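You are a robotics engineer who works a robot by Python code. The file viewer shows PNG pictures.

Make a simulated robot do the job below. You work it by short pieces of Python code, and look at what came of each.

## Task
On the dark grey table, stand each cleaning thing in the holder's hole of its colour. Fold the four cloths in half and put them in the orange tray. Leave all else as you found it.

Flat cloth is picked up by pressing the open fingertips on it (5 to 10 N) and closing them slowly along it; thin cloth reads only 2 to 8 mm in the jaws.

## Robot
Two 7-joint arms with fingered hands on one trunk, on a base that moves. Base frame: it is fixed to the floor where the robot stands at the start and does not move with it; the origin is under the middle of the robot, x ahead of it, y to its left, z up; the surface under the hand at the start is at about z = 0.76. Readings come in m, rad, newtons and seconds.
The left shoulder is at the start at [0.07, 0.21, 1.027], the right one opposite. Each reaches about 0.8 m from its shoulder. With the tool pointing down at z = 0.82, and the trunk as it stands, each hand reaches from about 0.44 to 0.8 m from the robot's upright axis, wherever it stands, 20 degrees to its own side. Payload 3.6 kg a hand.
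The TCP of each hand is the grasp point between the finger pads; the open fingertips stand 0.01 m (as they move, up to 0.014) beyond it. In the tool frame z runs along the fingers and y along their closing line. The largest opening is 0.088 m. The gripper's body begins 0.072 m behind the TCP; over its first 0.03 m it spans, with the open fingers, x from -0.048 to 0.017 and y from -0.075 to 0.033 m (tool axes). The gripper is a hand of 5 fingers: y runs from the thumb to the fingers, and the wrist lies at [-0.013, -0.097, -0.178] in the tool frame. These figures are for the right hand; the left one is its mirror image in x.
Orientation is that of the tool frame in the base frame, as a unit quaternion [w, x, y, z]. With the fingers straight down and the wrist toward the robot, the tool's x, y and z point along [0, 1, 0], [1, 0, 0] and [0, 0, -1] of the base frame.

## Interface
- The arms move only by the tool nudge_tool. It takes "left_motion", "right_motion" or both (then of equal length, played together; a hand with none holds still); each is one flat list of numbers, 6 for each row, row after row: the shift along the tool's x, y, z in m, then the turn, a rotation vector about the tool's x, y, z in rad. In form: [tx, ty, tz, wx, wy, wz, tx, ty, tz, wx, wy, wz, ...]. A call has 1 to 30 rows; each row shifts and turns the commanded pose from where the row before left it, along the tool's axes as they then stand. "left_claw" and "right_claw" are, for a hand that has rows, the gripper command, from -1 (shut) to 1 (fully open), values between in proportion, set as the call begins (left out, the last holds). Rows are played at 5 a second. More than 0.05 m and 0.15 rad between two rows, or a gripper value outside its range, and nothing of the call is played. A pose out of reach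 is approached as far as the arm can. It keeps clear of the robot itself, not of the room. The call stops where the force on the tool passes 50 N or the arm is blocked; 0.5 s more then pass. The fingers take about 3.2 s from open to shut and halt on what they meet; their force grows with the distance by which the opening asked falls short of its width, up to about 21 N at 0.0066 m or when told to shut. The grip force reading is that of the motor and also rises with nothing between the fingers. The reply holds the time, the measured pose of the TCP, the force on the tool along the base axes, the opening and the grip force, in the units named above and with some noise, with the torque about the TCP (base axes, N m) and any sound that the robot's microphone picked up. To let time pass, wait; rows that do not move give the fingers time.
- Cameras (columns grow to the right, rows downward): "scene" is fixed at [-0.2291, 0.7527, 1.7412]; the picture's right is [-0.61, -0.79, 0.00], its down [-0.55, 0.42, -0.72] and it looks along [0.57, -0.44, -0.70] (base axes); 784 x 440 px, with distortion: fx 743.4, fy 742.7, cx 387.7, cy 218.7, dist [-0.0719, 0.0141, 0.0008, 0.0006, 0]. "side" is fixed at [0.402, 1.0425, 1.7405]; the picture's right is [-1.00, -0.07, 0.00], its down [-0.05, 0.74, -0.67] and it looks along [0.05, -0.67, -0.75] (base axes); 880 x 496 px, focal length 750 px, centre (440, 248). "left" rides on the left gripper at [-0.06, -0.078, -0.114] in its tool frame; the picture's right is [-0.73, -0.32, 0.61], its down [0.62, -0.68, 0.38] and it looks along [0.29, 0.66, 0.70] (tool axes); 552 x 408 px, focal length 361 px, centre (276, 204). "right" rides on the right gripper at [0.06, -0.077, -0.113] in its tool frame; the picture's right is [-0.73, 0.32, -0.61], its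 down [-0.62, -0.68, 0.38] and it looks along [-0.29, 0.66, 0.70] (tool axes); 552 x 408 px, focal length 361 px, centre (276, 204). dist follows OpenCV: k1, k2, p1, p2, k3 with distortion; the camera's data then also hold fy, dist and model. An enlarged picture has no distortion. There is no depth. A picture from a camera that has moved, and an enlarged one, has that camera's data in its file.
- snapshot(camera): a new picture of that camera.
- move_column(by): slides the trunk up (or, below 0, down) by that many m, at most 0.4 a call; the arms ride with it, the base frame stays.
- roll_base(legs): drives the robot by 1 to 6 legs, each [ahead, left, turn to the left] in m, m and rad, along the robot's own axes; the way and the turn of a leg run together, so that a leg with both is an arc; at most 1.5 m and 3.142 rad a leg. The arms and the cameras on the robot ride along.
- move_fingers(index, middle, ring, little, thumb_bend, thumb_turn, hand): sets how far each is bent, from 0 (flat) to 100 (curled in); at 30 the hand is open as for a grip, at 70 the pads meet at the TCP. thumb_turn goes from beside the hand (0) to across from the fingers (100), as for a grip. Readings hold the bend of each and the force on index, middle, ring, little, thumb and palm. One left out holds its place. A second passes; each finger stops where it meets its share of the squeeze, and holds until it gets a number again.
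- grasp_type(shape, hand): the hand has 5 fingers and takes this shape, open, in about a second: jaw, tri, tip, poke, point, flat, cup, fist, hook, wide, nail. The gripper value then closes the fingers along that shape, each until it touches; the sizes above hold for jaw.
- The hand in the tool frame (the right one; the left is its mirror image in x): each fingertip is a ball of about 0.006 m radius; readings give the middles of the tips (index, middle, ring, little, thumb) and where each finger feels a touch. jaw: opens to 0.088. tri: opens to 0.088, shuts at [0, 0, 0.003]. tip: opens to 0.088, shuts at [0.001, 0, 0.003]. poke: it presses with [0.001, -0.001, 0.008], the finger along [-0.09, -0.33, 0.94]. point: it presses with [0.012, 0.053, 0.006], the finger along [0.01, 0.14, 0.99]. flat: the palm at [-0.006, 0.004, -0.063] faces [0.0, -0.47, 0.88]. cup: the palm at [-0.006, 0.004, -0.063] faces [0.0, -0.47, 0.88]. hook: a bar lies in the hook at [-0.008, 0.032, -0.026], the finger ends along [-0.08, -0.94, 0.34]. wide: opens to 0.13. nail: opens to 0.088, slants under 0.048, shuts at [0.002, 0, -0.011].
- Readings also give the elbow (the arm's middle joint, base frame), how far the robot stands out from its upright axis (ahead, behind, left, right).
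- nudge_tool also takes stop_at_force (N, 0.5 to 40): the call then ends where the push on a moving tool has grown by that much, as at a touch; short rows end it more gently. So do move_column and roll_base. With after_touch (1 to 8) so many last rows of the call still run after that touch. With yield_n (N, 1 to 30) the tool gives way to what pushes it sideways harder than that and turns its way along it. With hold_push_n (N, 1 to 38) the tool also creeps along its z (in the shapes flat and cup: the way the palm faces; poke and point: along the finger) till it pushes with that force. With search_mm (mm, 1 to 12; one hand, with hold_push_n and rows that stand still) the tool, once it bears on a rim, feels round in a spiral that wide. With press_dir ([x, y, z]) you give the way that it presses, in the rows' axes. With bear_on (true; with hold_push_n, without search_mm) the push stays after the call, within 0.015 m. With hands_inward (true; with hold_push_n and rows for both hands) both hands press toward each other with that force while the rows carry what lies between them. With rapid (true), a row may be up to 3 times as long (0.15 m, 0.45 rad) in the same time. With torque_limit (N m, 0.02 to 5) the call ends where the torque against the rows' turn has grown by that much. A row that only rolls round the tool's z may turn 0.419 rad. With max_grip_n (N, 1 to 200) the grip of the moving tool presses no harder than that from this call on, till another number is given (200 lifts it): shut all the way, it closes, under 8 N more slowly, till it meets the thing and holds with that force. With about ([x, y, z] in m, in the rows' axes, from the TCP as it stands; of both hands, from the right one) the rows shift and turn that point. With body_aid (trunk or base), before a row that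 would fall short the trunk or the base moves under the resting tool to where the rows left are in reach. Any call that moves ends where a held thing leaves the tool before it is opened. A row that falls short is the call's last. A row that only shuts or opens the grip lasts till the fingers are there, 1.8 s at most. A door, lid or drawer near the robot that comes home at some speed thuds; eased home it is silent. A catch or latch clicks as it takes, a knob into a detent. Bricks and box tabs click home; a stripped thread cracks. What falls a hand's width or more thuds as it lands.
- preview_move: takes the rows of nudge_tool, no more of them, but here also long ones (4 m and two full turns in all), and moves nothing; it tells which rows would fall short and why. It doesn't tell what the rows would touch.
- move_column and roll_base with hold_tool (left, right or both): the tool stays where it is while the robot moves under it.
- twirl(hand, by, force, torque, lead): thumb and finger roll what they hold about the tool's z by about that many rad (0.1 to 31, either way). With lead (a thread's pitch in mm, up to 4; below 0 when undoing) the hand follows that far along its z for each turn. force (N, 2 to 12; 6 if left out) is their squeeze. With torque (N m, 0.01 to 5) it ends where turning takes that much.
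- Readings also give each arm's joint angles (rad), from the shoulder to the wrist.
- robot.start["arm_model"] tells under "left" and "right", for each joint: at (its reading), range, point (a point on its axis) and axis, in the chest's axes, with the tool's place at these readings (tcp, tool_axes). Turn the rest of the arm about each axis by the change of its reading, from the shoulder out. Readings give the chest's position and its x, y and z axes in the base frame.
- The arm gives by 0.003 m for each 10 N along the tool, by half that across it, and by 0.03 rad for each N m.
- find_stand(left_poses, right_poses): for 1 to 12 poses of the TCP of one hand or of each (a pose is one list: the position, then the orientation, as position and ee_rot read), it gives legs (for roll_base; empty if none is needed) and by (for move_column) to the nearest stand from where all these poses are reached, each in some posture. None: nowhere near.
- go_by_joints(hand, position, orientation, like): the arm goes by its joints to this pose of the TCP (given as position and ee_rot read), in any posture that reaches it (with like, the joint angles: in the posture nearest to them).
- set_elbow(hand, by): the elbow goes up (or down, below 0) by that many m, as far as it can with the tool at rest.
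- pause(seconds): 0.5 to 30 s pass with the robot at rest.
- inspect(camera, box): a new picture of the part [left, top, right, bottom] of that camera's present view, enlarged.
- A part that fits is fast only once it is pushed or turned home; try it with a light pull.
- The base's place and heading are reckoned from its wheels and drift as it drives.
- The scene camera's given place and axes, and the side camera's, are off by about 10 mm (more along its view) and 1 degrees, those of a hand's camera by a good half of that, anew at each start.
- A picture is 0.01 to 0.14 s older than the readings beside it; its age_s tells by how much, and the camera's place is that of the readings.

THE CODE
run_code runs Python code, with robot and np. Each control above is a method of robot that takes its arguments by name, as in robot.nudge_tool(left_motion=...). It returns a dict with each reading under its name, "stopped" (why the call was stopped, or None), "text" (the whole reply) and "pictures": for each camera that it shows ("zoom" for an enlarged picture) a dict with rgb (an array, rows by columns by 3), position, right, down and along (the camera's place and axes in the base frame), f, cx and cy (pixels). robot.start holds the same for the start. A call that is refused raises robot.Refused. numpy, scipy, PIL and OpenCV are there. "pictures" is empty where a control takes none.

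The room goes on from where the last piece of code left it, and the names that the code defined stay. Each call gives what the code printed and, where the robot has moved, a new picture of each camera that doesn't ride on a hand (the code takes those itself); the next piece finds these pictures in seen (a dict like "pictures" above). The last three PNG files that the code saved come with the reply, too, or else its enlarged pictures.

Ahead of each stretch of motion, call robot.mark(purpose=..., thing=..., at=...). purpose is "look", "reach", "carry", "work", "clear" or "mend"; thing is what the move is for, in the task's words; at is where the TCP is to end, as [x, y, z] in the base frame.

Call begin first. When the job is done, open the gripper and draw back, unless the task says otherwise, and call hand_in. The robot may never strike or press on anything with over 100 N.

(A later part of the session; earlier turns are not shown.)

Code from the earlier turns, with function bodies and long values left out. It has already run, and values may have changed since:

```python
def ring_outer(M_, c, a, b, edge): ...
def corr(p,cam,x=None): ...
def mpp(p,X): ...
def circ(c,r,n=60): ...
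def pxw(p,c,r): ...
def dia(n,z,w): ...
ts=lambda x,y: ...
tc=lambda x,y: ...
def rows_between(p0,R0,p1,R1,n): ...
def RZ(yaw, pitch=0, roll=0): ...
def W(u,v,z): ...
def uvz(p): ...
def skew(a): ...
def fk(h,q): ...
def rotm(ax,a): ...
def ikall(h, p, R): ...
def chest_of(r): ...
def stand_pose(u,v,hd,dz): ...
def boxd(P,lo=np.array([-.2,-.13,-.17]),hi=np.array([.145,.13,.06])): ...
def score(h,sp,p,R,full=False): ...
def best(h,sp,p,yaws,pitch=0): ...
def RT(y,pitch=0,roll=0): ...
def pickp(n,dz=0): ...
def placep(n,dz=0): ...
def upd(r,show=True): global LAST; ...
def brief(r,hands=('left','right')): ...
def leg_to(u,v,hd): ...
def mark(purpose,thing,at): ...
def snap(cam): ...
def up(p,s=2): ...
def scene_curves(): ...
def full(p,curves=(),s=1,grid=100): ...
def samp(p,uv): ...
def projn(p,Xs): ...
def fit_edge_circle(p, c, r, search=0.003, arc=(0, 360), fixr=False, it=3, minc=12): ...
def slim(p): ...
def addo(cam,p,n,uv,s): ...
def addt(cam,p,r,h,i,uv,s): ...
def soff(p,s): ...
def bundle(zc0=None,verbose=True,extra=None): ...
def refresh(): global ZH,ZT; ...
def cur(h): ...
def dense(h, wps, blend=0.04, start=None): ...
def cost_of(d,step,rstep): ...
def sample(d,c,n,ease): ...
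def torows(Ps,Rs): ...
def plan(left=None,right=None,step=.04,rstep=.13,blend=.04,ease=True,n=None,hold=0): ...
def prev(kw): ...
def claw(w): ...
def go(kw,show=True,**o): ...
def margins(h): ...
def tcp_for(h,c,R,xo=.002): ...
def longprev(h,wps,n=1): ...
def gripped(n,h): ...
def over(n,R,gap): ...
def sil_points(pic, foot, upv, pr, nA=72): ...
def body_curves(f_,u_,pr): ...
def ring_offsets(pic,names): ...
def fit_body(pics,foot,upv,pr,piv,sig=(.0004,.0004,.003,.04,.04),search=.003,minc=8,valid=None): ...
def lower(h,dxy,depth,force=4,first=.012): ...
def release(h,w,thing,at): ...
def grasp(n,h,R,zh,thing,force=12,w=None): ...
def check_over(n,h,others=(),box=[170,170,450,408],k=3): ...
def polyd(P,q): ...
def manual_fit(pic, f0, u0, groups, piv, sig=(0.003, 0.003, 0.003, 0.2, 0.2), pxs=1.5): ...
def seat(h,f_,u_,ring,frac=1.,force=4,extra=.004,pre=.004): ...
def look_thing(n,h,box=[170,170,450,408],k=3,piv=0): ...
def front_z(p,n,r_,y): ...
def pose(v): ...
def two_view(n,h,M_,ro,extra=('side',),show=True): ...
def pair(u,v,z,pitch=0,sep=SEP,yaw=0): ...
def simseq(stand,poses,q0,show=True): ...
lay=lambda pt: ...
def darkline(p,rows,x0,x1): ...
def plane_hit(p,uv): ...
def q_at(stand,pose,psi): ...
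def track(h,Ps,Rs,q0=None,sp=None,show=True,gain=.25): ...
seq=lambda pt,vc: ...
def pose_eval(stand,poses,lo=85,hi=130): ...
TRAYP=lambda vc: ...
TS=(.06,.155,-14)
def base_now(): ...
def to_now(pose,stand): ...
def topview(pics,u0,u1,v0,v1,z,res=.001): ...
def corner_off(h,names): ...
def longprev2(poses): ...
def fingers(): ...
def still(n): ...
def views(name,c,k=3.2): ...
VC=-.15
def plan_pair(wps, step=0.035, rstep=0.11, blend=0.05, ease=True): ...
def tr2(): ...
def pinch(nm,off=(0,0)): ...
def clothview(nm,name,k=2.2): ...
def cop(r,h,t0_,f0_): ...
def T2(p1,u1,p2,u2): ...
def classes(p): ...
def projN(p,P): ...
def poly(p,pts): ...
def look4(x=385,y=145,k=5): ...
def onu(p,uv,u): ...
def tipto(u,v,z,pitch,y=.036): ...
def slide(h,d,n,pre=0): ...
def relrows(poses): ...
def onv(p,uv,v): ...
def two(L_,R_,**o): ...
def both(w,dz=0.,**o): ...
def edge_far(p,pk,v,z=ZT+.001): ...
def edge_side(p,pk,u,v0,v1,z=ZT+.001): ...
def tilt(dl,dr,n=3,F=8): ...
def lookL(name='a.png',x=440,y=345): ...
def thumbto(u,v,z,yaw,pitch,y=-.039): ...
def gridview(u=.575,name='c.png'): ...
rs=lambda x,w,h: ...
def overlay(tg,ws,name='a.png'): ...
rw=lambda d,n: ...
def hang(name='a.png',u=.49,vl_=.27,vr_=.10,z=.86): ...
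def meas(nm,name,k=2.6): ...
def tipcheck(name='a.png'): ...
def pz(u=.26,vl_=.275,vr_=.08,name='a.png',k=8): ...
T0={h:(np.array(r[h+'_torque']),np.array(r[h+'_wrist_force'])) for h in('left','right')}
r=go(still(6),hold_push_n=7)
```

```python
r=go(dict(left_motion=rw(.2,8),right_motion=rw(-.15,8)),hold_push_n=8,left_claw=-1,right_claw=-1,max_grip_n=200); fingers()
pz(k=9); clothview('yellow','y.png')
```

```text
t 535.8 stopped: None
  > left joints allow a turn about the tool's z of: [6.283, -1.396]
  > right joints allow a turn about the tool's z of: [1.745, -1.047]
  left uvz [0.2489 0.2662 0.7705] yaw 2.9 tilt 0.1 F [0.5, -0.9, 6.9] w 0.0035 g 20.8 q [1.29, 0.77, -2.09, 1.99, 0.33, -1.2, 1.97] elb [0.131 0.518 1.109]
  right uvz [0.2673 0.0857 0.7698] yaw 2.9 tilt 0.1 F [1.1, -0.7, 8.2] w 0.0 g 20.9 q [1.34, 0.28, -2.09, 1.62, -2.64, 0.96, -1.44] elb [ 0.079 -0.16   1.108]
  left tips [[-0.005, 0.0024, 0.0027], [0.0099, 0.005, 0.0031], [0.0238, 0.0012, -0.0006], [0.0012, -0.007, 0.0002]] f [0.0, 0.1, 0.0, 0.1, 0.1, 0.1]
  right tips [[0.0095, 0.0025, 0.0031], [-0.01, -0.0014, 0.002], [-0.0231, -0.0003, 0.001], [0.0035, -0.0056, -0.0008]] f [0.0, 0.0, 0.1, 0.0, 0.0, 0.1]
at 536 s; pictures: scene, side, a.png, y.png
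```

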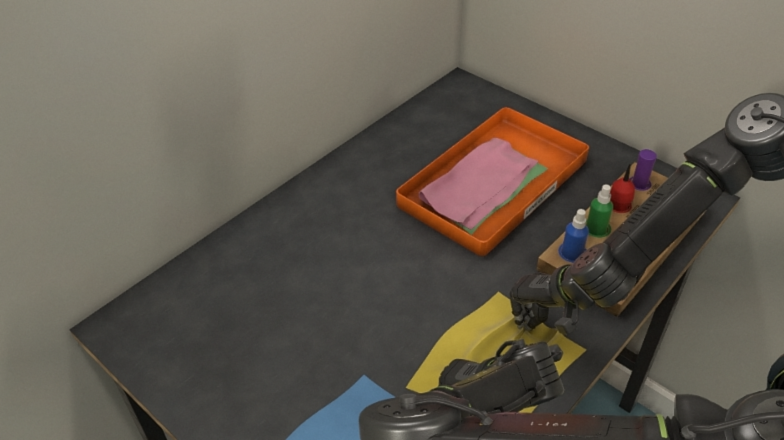

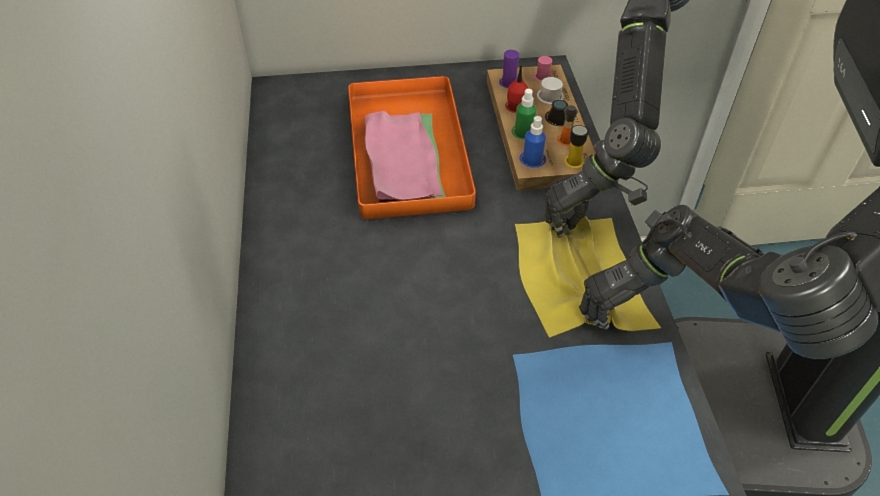

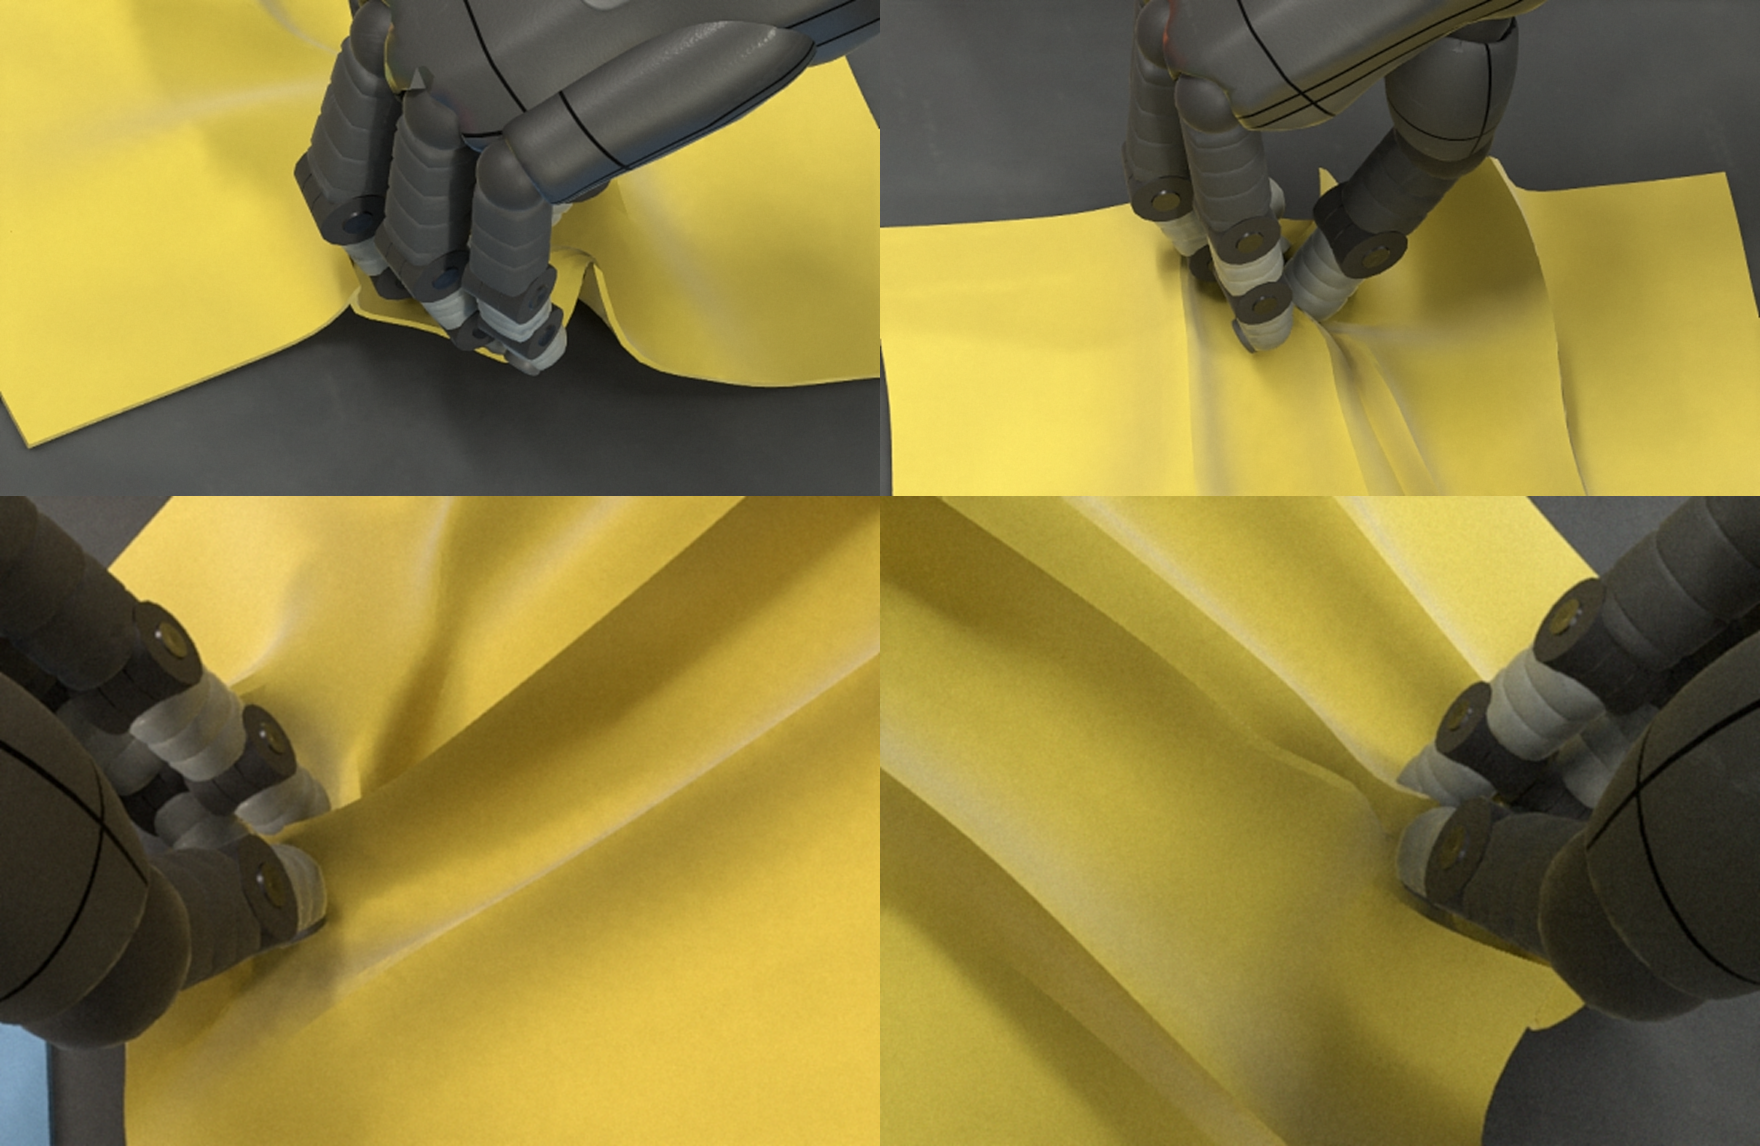

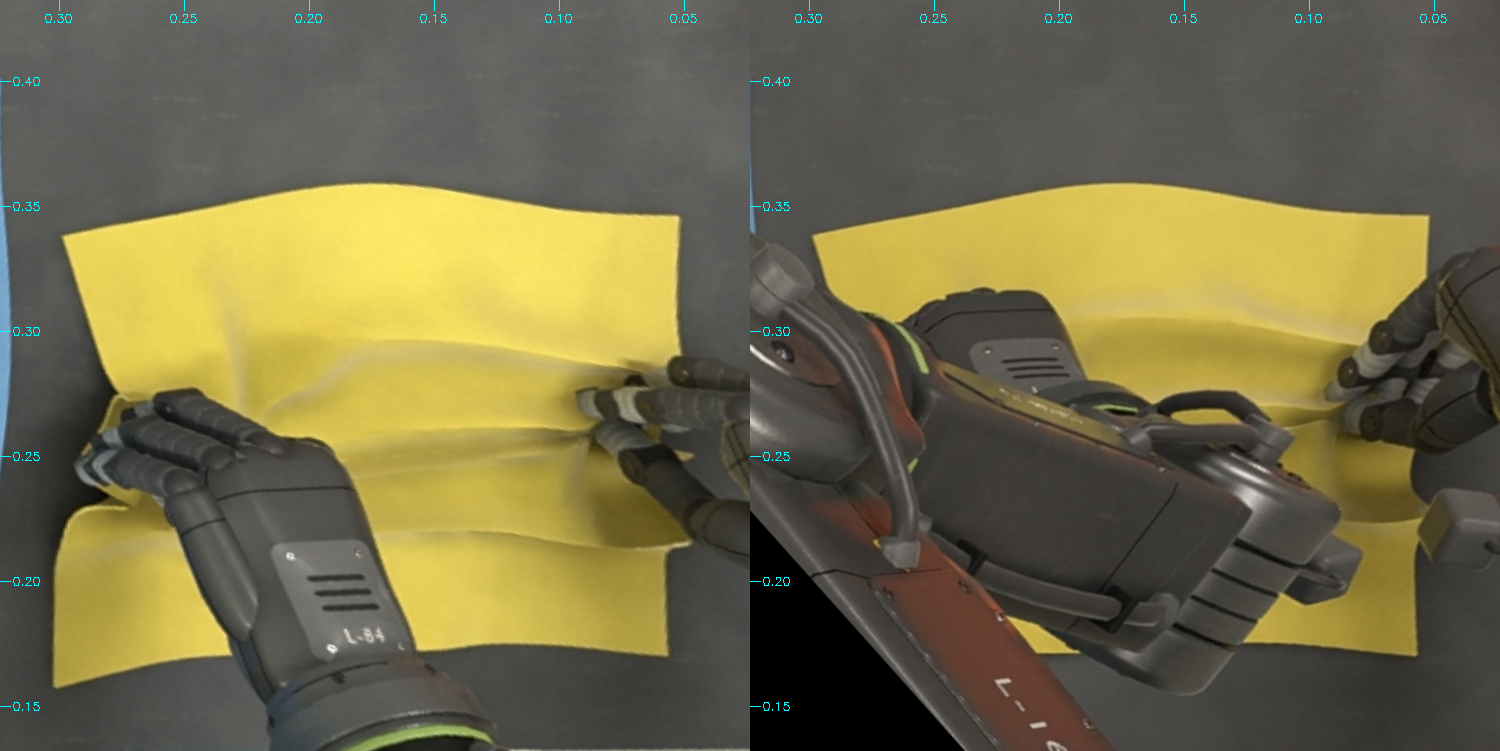

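```python
SPK=.181
mark('carry','yellow cloth',W(.26,.176,.805))
kw=plan(left=[(W(.251,.266,.805),RT(3,0))],right=[(W(.269,.086,.805),RT(3,0))],step=.012)
r=go(kw); fingers()
pz(k=7); clothview('yellow','y.png')
```

```text
t 537.8 stopped: None
  > left joints allow a turn about the tool's z of: [1.222, -1.222]
  > right joints allow a turn about the tool's z of: [1.745, -0.873]
  left uvz [0.2504 0.2667 0.8026] yaw 3.0 tilt 0.1 F [0.6, 0.7, 0.0] w 0.0 g 21.2 q [1.35, 0.81, -2.05, 2.07, 0.39, -1.24, 1.92] elb [0.13  0.529 1.125]
  right uvz [0.2685 0.0864 0.8023] yaw 2.9 tilt 0.2 F [0.2, -0.1, 0.1] w 0.0 g 21.3 q [1.42, 0.31, -2.06, 1.7, -2.57, 1.0, -1.46] elb [ 0.082 -0.168  1.129]
  left tips [[-0.0053, 0.0023, 0.0027], [0.0103, 0.0037, 0.0026], [0.0243, -0.0011, 0.0002], [0.0012, -0.0077, 0.0006]] f [0.0, 0.0, 0.1, 0.0, 0.1, 0.0]
  right tips [[0.0053, 0.0043, 0.004], [-0.0105, -0.0018, 0.0034], [-0.0225, -0.001, -0.0002], [0.0026, -0.0049, 0.0002]] f [0.0, 0.0, 0.1, 0.1, 0.0, 0.1]
at 544 s; pictures: scene, side, a.png, y.png
```

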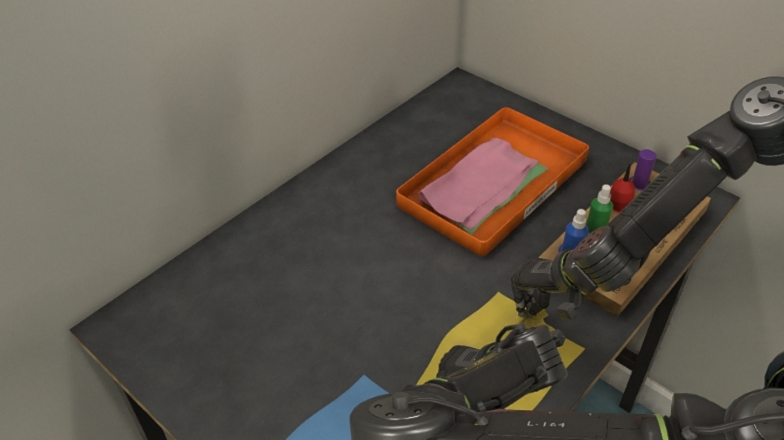

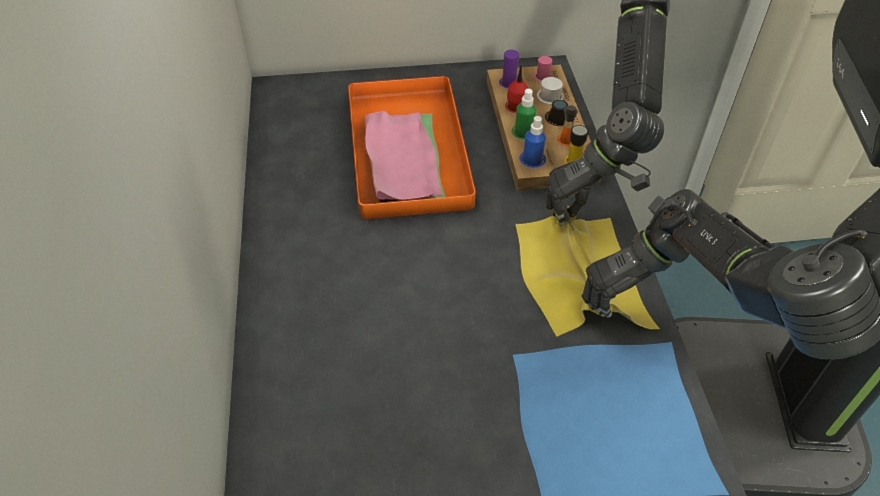

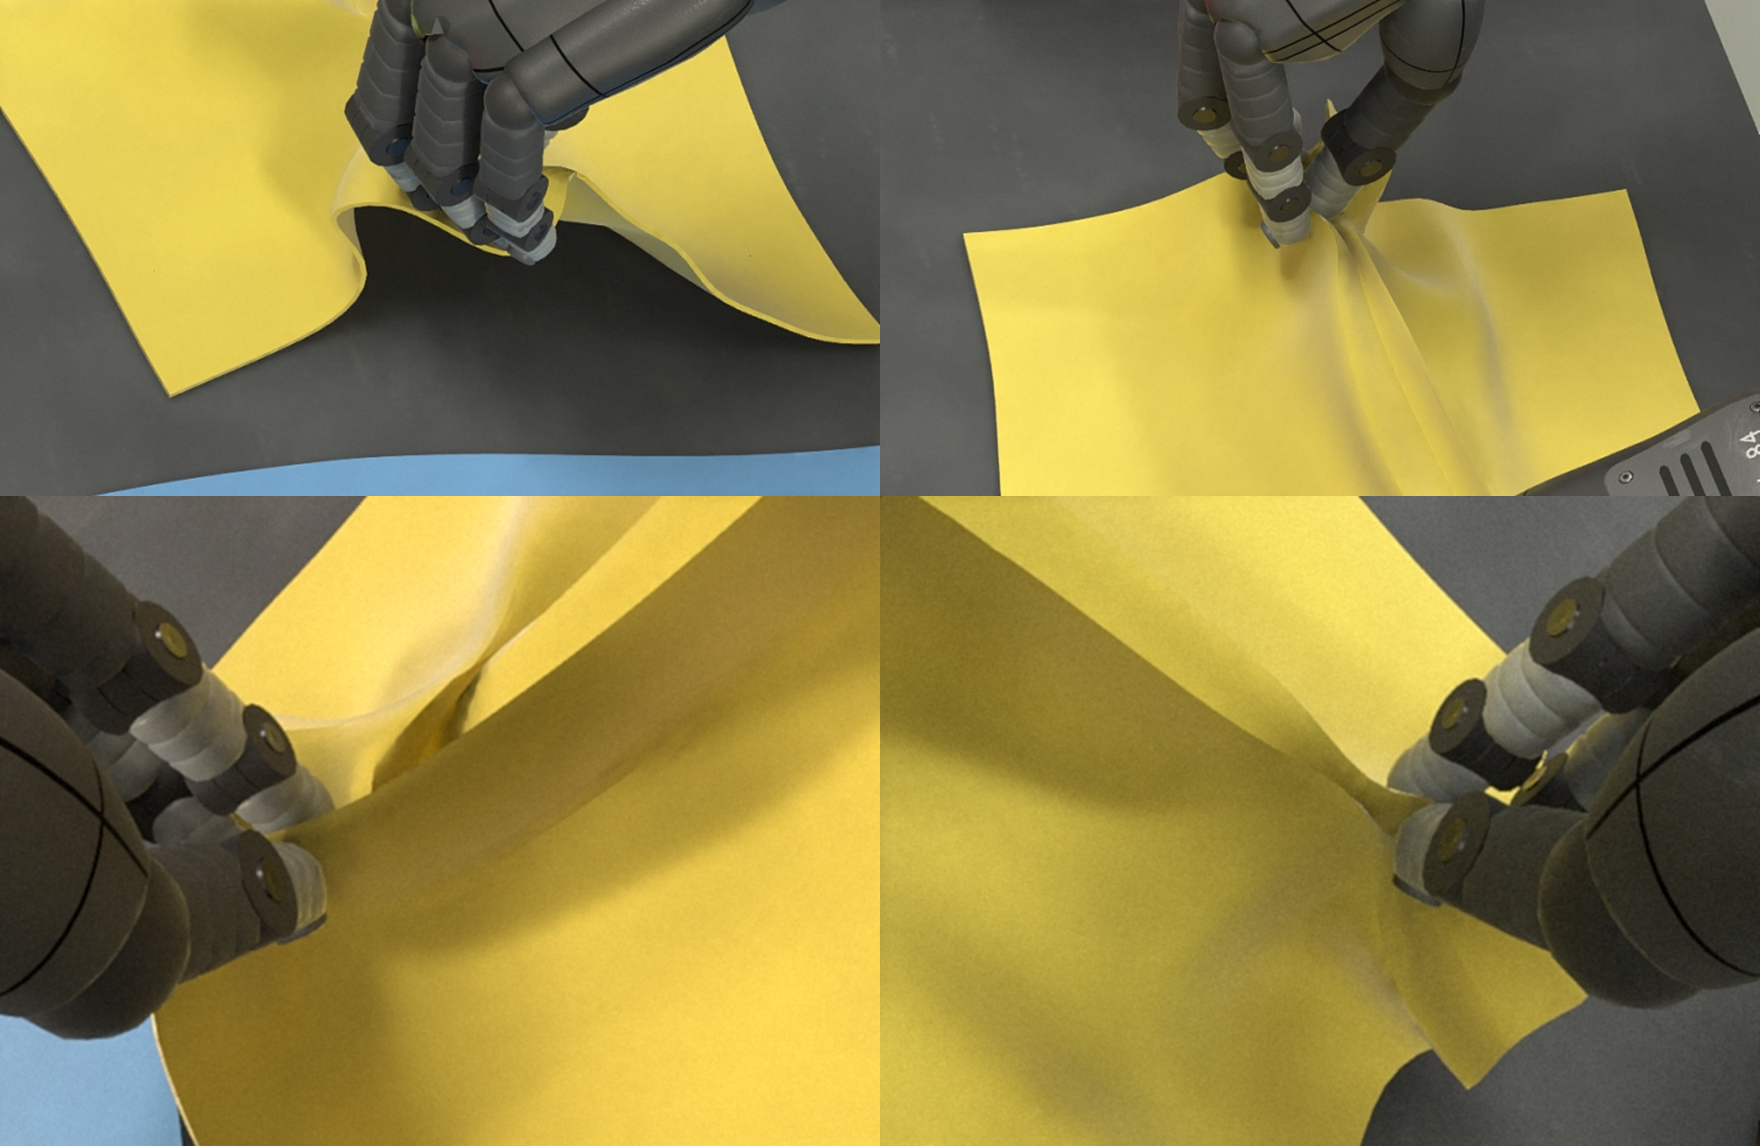

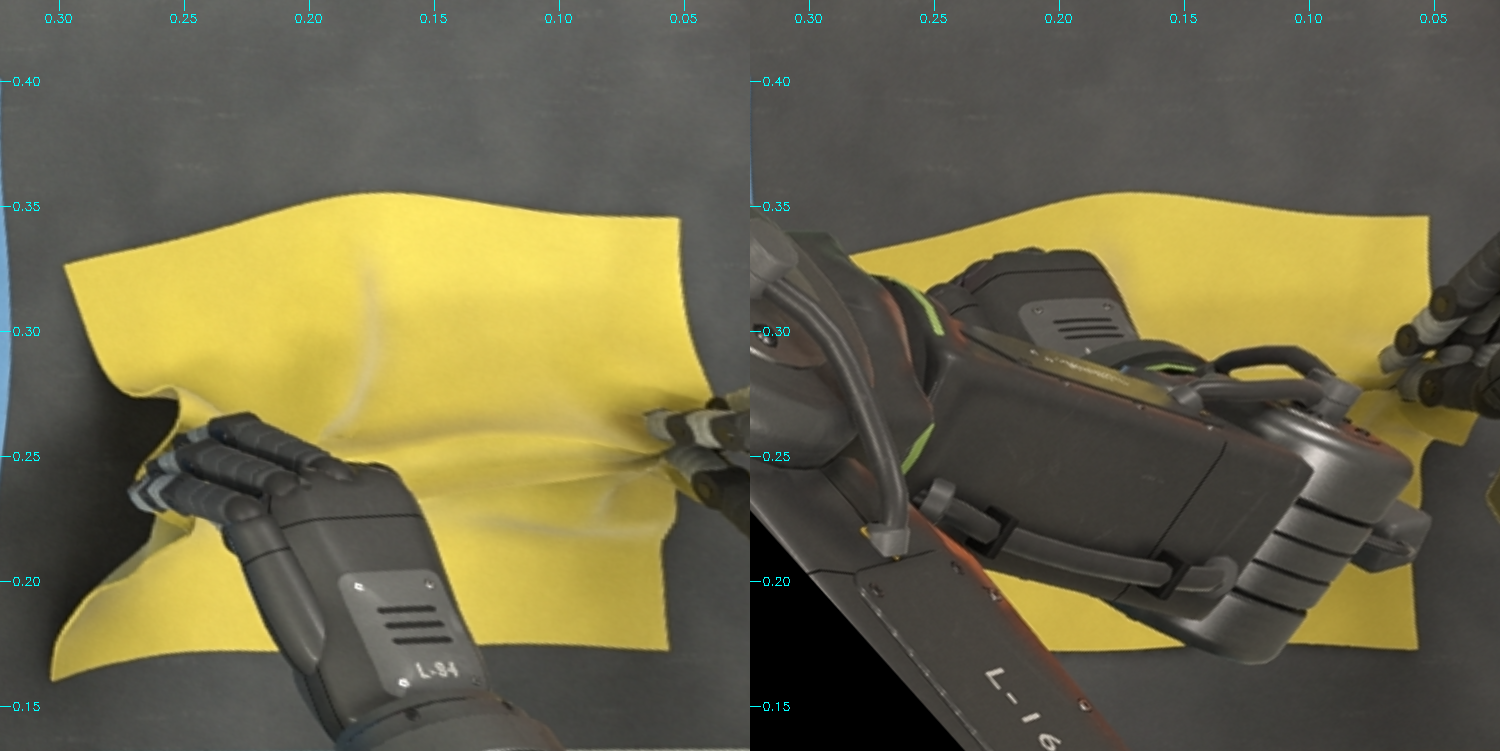

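```python
SPK=.18
mark('carry','yellow cloth',W(.265,.18,.936))
kw=plan_pair([pair(.262,.177,.87,-1,sep=SPK,yaw=5),pair(.265,.18,.938,-5,sep=SPK,yaw=4)],step=.025)
if prev(kw):
    r=go(kw); fingers()
    hang('a.png',.255,.27,.10,.87)
```

```text
preview 7 rows: ['every row is in reach']
t 546.9 stopped: None
  > left joints allow a turn about the tool's z of: [2.793, -1.571]
  > right joints allow a turn about the tool's z of: [1.571, -0.698]
  left uvz [0.2589 0.2699 0.9377] yaw 4.0 tilt 4.9 F [0.2, 1.1, 0.2] w 0.0 g 20.8 q [1.79, 0.89, -2.06, 2.22, 0.89, -1.29, 1.74] elb [0.123 0.547 1.223]
  right uvz [0.2717 0.0901 0.9378] yaw 4.5 tilt 5.2 F [-0.3, 0.0, 0.0] w 0.0 g 21.2 q [1.71, 0.36, -1.94, 1.84, -2.12, 1.09, -1.71] elb [ 0.08  -0.183  1.22 ]
  left tips [[-0.0053, 0.0023, 0.0027], [0.0103, 0.0037, 0.0026], [0.0243, -0.0011, 0.0002], [0.0012, -0.0077, 0.0006]] f [0.1, 0.0, 0.1, 0.0, 0.0, 0.0]
  right tips [[0.0053, 0.0043, 0.004], [-0.0105, -0.0018, 0.0034], [-0.0225, -0.001, -0.0002], [0.0026, -0.0049, 0.0002]] f [0.1, 0.1, 0.0, 0.1, 0.1, 0.0]
at 548 s; pictures: scene, side, a.png
```

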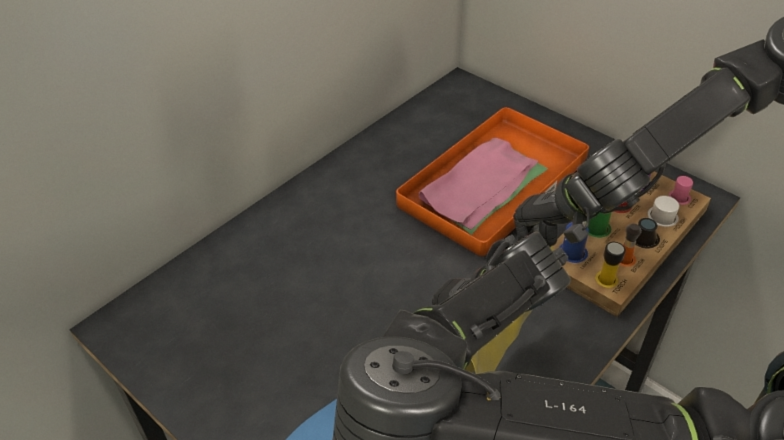

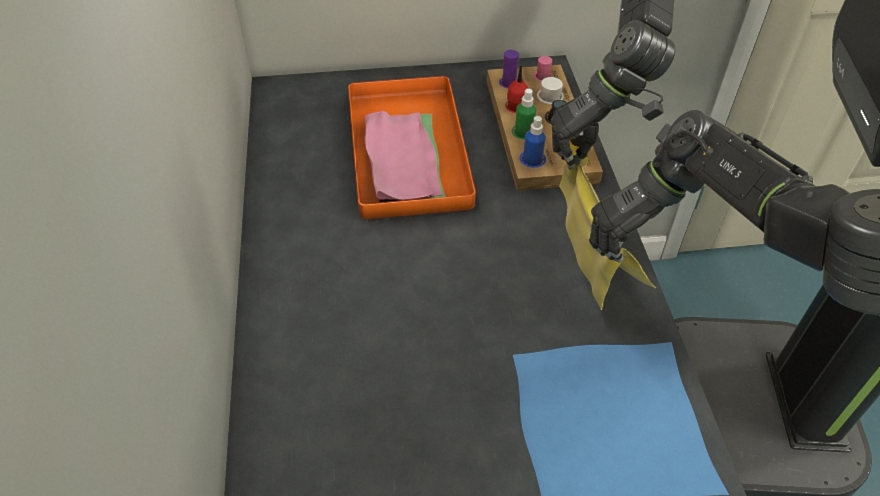

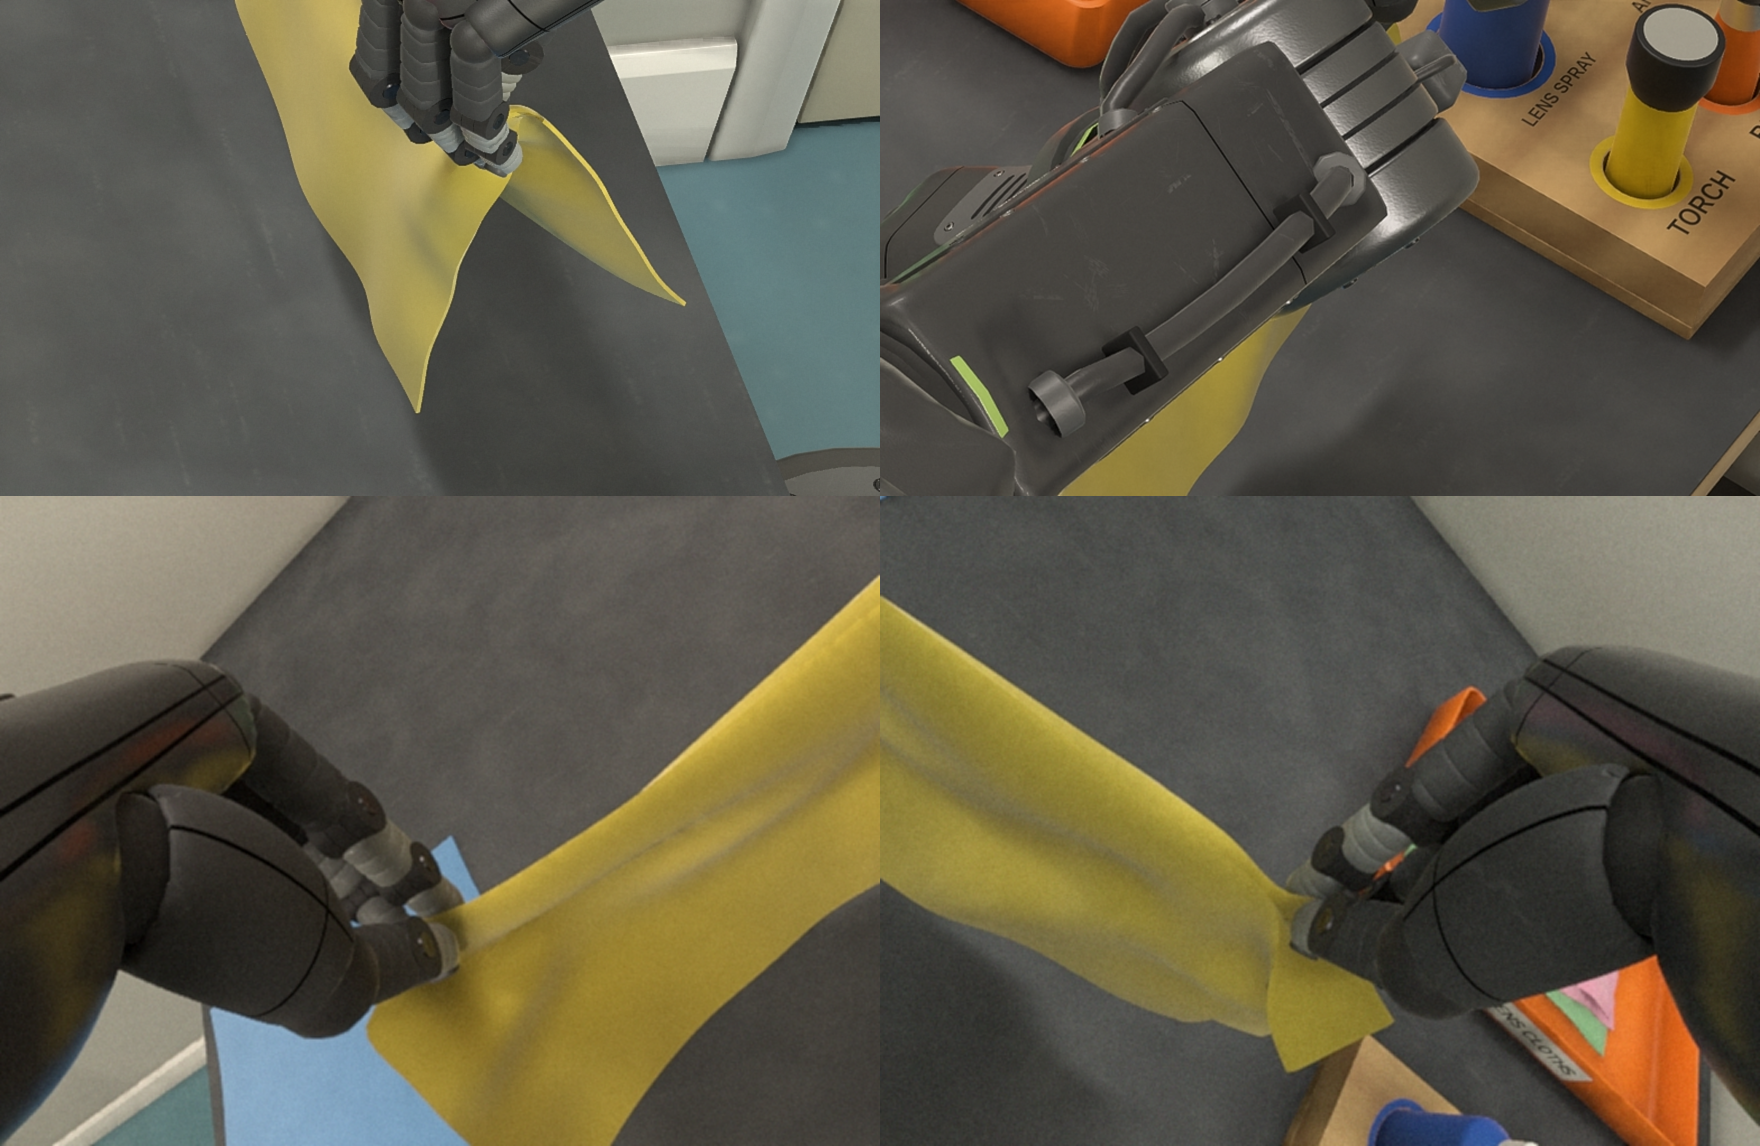

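```python
mark('carry','yellow cloth',W(.452,VC,.91))
r=upd(robot.roll_base(legs=[leg_to(*TS)]))
kw=plan_pair([pair(.535,.05,.946,-9,sep=SPK),pair(.495,-.05,.946,-12,sep=SPK),pair(.458,VC+.008,.935,-14,sep=SPK),pair(.453,VC,.912,-14,sep=SPK)],step=.032)
prev(kw); tr2()
```

```text
t 550.8 stopped: None
  left uvz [0.5593 0.2172 0.9373] yaw -0.0 tilt 4.9 F [0.5, 0.4, 0.4] w 0.0 g 20.7 q [1.79, 0.89, -2.06, 2.22, 0.9, -1.29, 1.74] elb [0.443 0.503 1.223]
  right uvz [0.5597 0.0375 0.9371] yaw 0.4 tilt 5.2 F [-0.1, 0.3, 0.5] w 0.0 g 20.8 q [1.71, 0.36, -1.94, 1.84, -2.12, 1.09, -1.71] elb [ 0.348 -0.221  1.22 ]
preview 12 rows: ['every row is in reach']
left q [ 1.79 -0.12 -2.04  1.64  1.37 -1.24  2.07] err 0.0000 margin 0.08 elbow min [0.44 0.21 1.22] max [0.49 0.5  1.26]
right q [ 1.65  1.21 -1.93  1.99 -1.91  0.96 -2.49] err 0.0000 margin 0.35 elbow min [ 0.15 -0.37  1.19] max [ 0.35 -0.22  1.23]
at 552 s; pictures: scene, side
```

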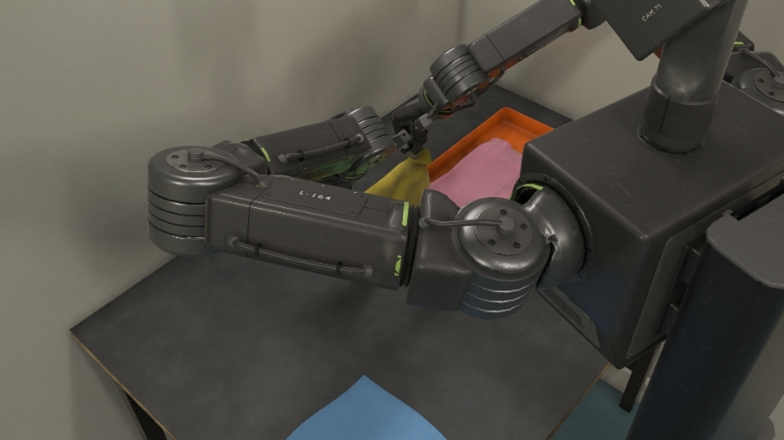

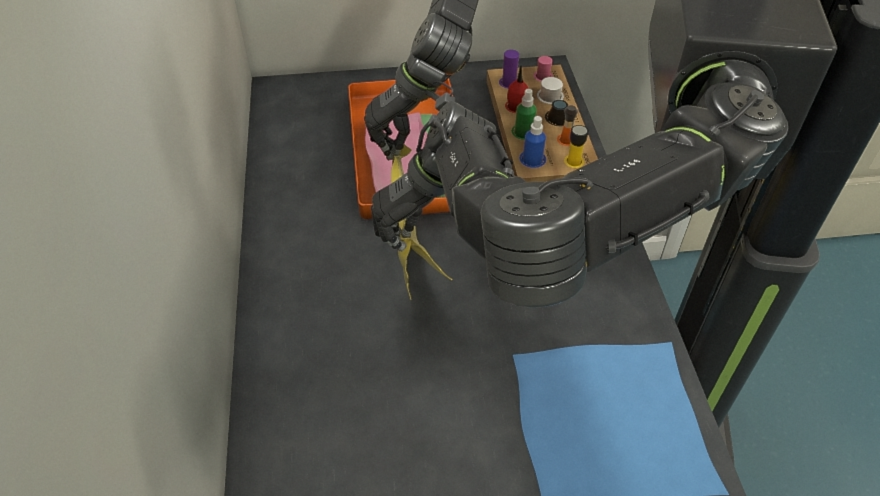

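```python
r=go(kw); fingers()
look4(430,150,4)
```

```text
t 557.2 stopped: None
  > left joints allow a turn about the tool's z of: [2.618, -0.698]
  > right joints allow a turn about the tool's z of: [1.571, -0.175]
  left uvz [ 0.4517 -0.0595  0.9117] yaw 0.1 tilt 13.8 F [0.5, 0.5, 0.2] w 0.0 g 21.2 q [1.64, -0.05, -1.89, 1.66, 1.23, -1.41, 2.03] elb [0.469 0.224 1.201]
  right uvz [ 0.4528 -0.2394  0.9124] yaw 0.1 tilt 14.0 F [0.0, 0.1, 1.1] w 0.0 g 21.2 q [1.82, 1.18, -2.13, 2.0, -1.89, 0.9, -2.46] elb [ 0.15  -0.368  1.208]
  left tips [[-0.0053, 0.0023, 0.0027], [0.0103, 0.0037, 0.0026], [0.0243, -0.0011, 0.0002], [0.0012, -0.0077, 0.0006]] f [0.0, 0.0, 0.1, 0.0, 0.0, 0.1]
  right tips [[0.0053, 0.0043, 0.004], [-0.0105, -0.0018, 0.0034], [-0.0225, -0.001, -0.0002], [0.0026, -0.0049, 0.0002]] f [0.0, 0.1, 0.0, 0.0, 0.0, 0.0]
at 557 s; pictures: scene, side, a.png
```

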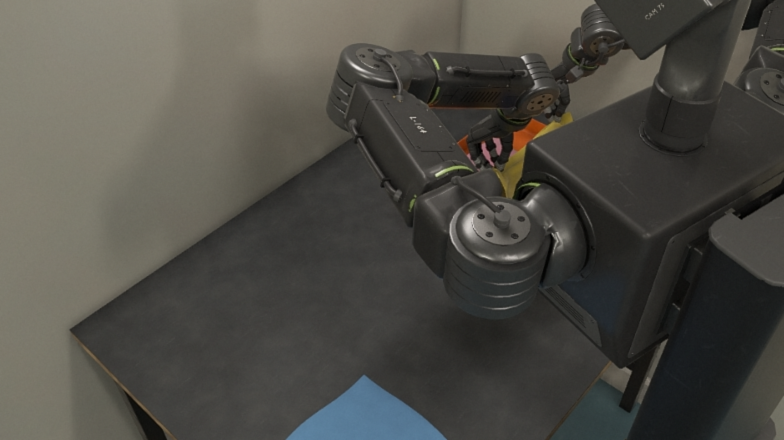

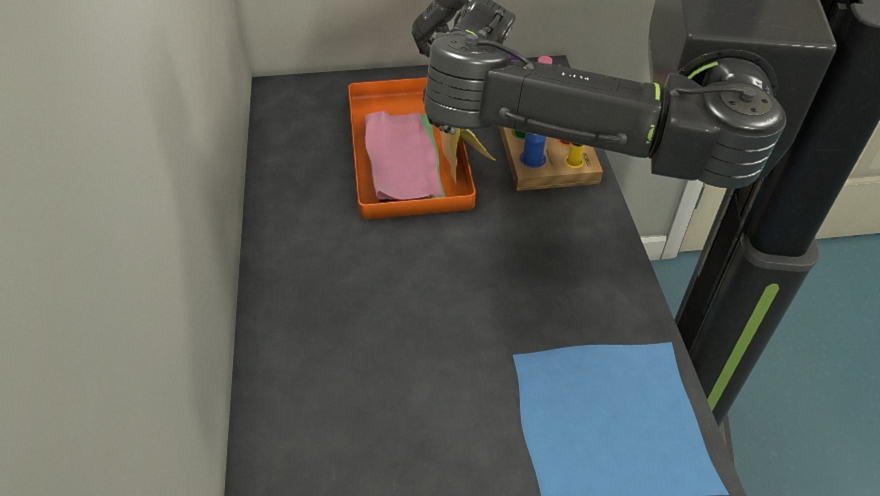

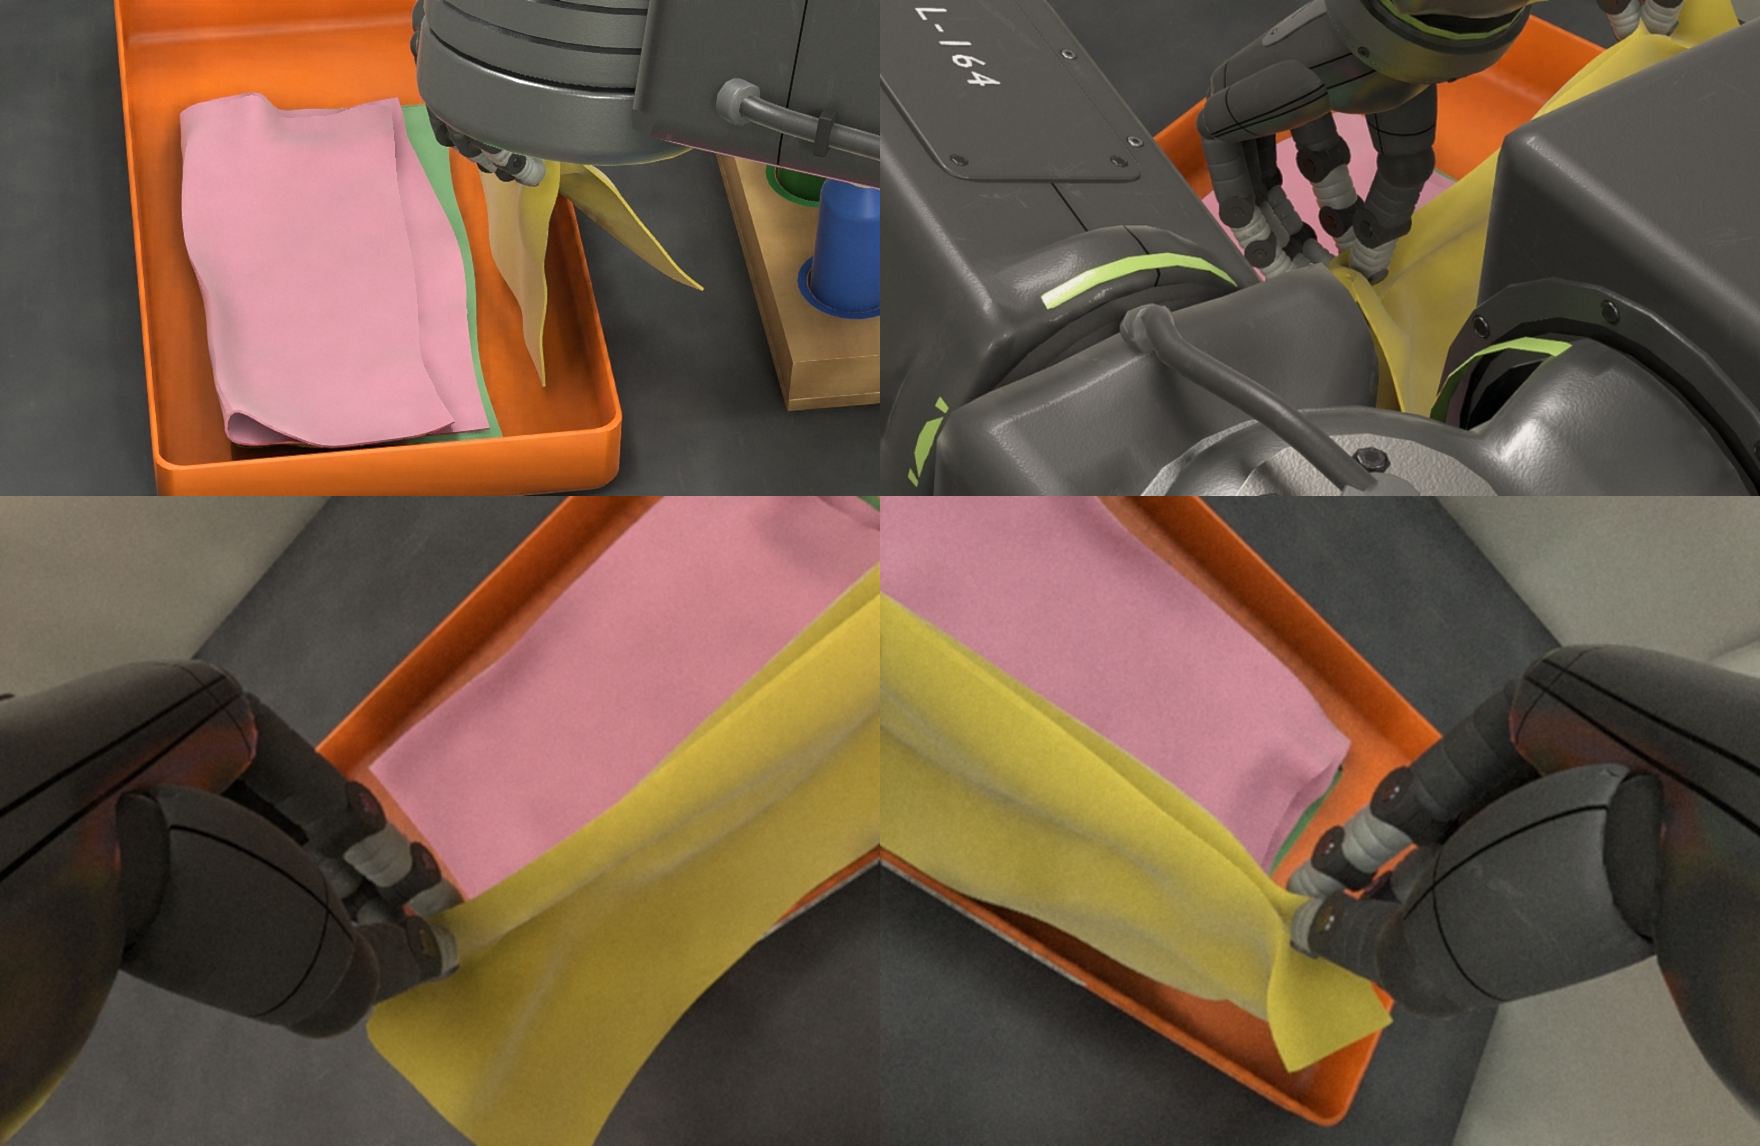

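```python
mark('carry','yellow cloth',W(.535,VC,.81))
kw=plan_pair([pair(.464,VC,.888,-14,sep=SPK),pair(.498,VC,.864,-14,sep=SPK),pair(.524,VC,.832,-14,sep=SPK),pair(.535,VC,.81,-14,sep=SPK)],step=.014)
if prev(kw):
    r=go(kw)
    look4(410,150,4)
```

```text
preview 11 rows: ['every row is in reach']
t 560.8 stopped: None
  > left joints allow a turn about the tool's z of: [2.094, -0.698]
  > right joints allow a turn about the tool's z of: [1.745, -0.175]
  left uvz [ 0.5349 -0.0603  0.81  ] yaw 0.0 tilt 14.2 F [0.5, 0.8, 0.2] w 0.0 g 20.8 q [1.27, -0.03, -1.78, 1.25, 0.93, -1.32, 1.7] elb [0.456 0.233 1.094]
  right uvz [ 0.5347 -0.2407  0.8096] yaw 0.1 tilt 14.0 F [0.0, 0.7, 1.1] w 0.0 g 21.2 q [1.54, 0.84, -2.12, 1.52, -1.85, 0.64, -2.51] elb [ 0.247 -0.327  1.167]
at 561 s; pictures: scene, side, a.png
```

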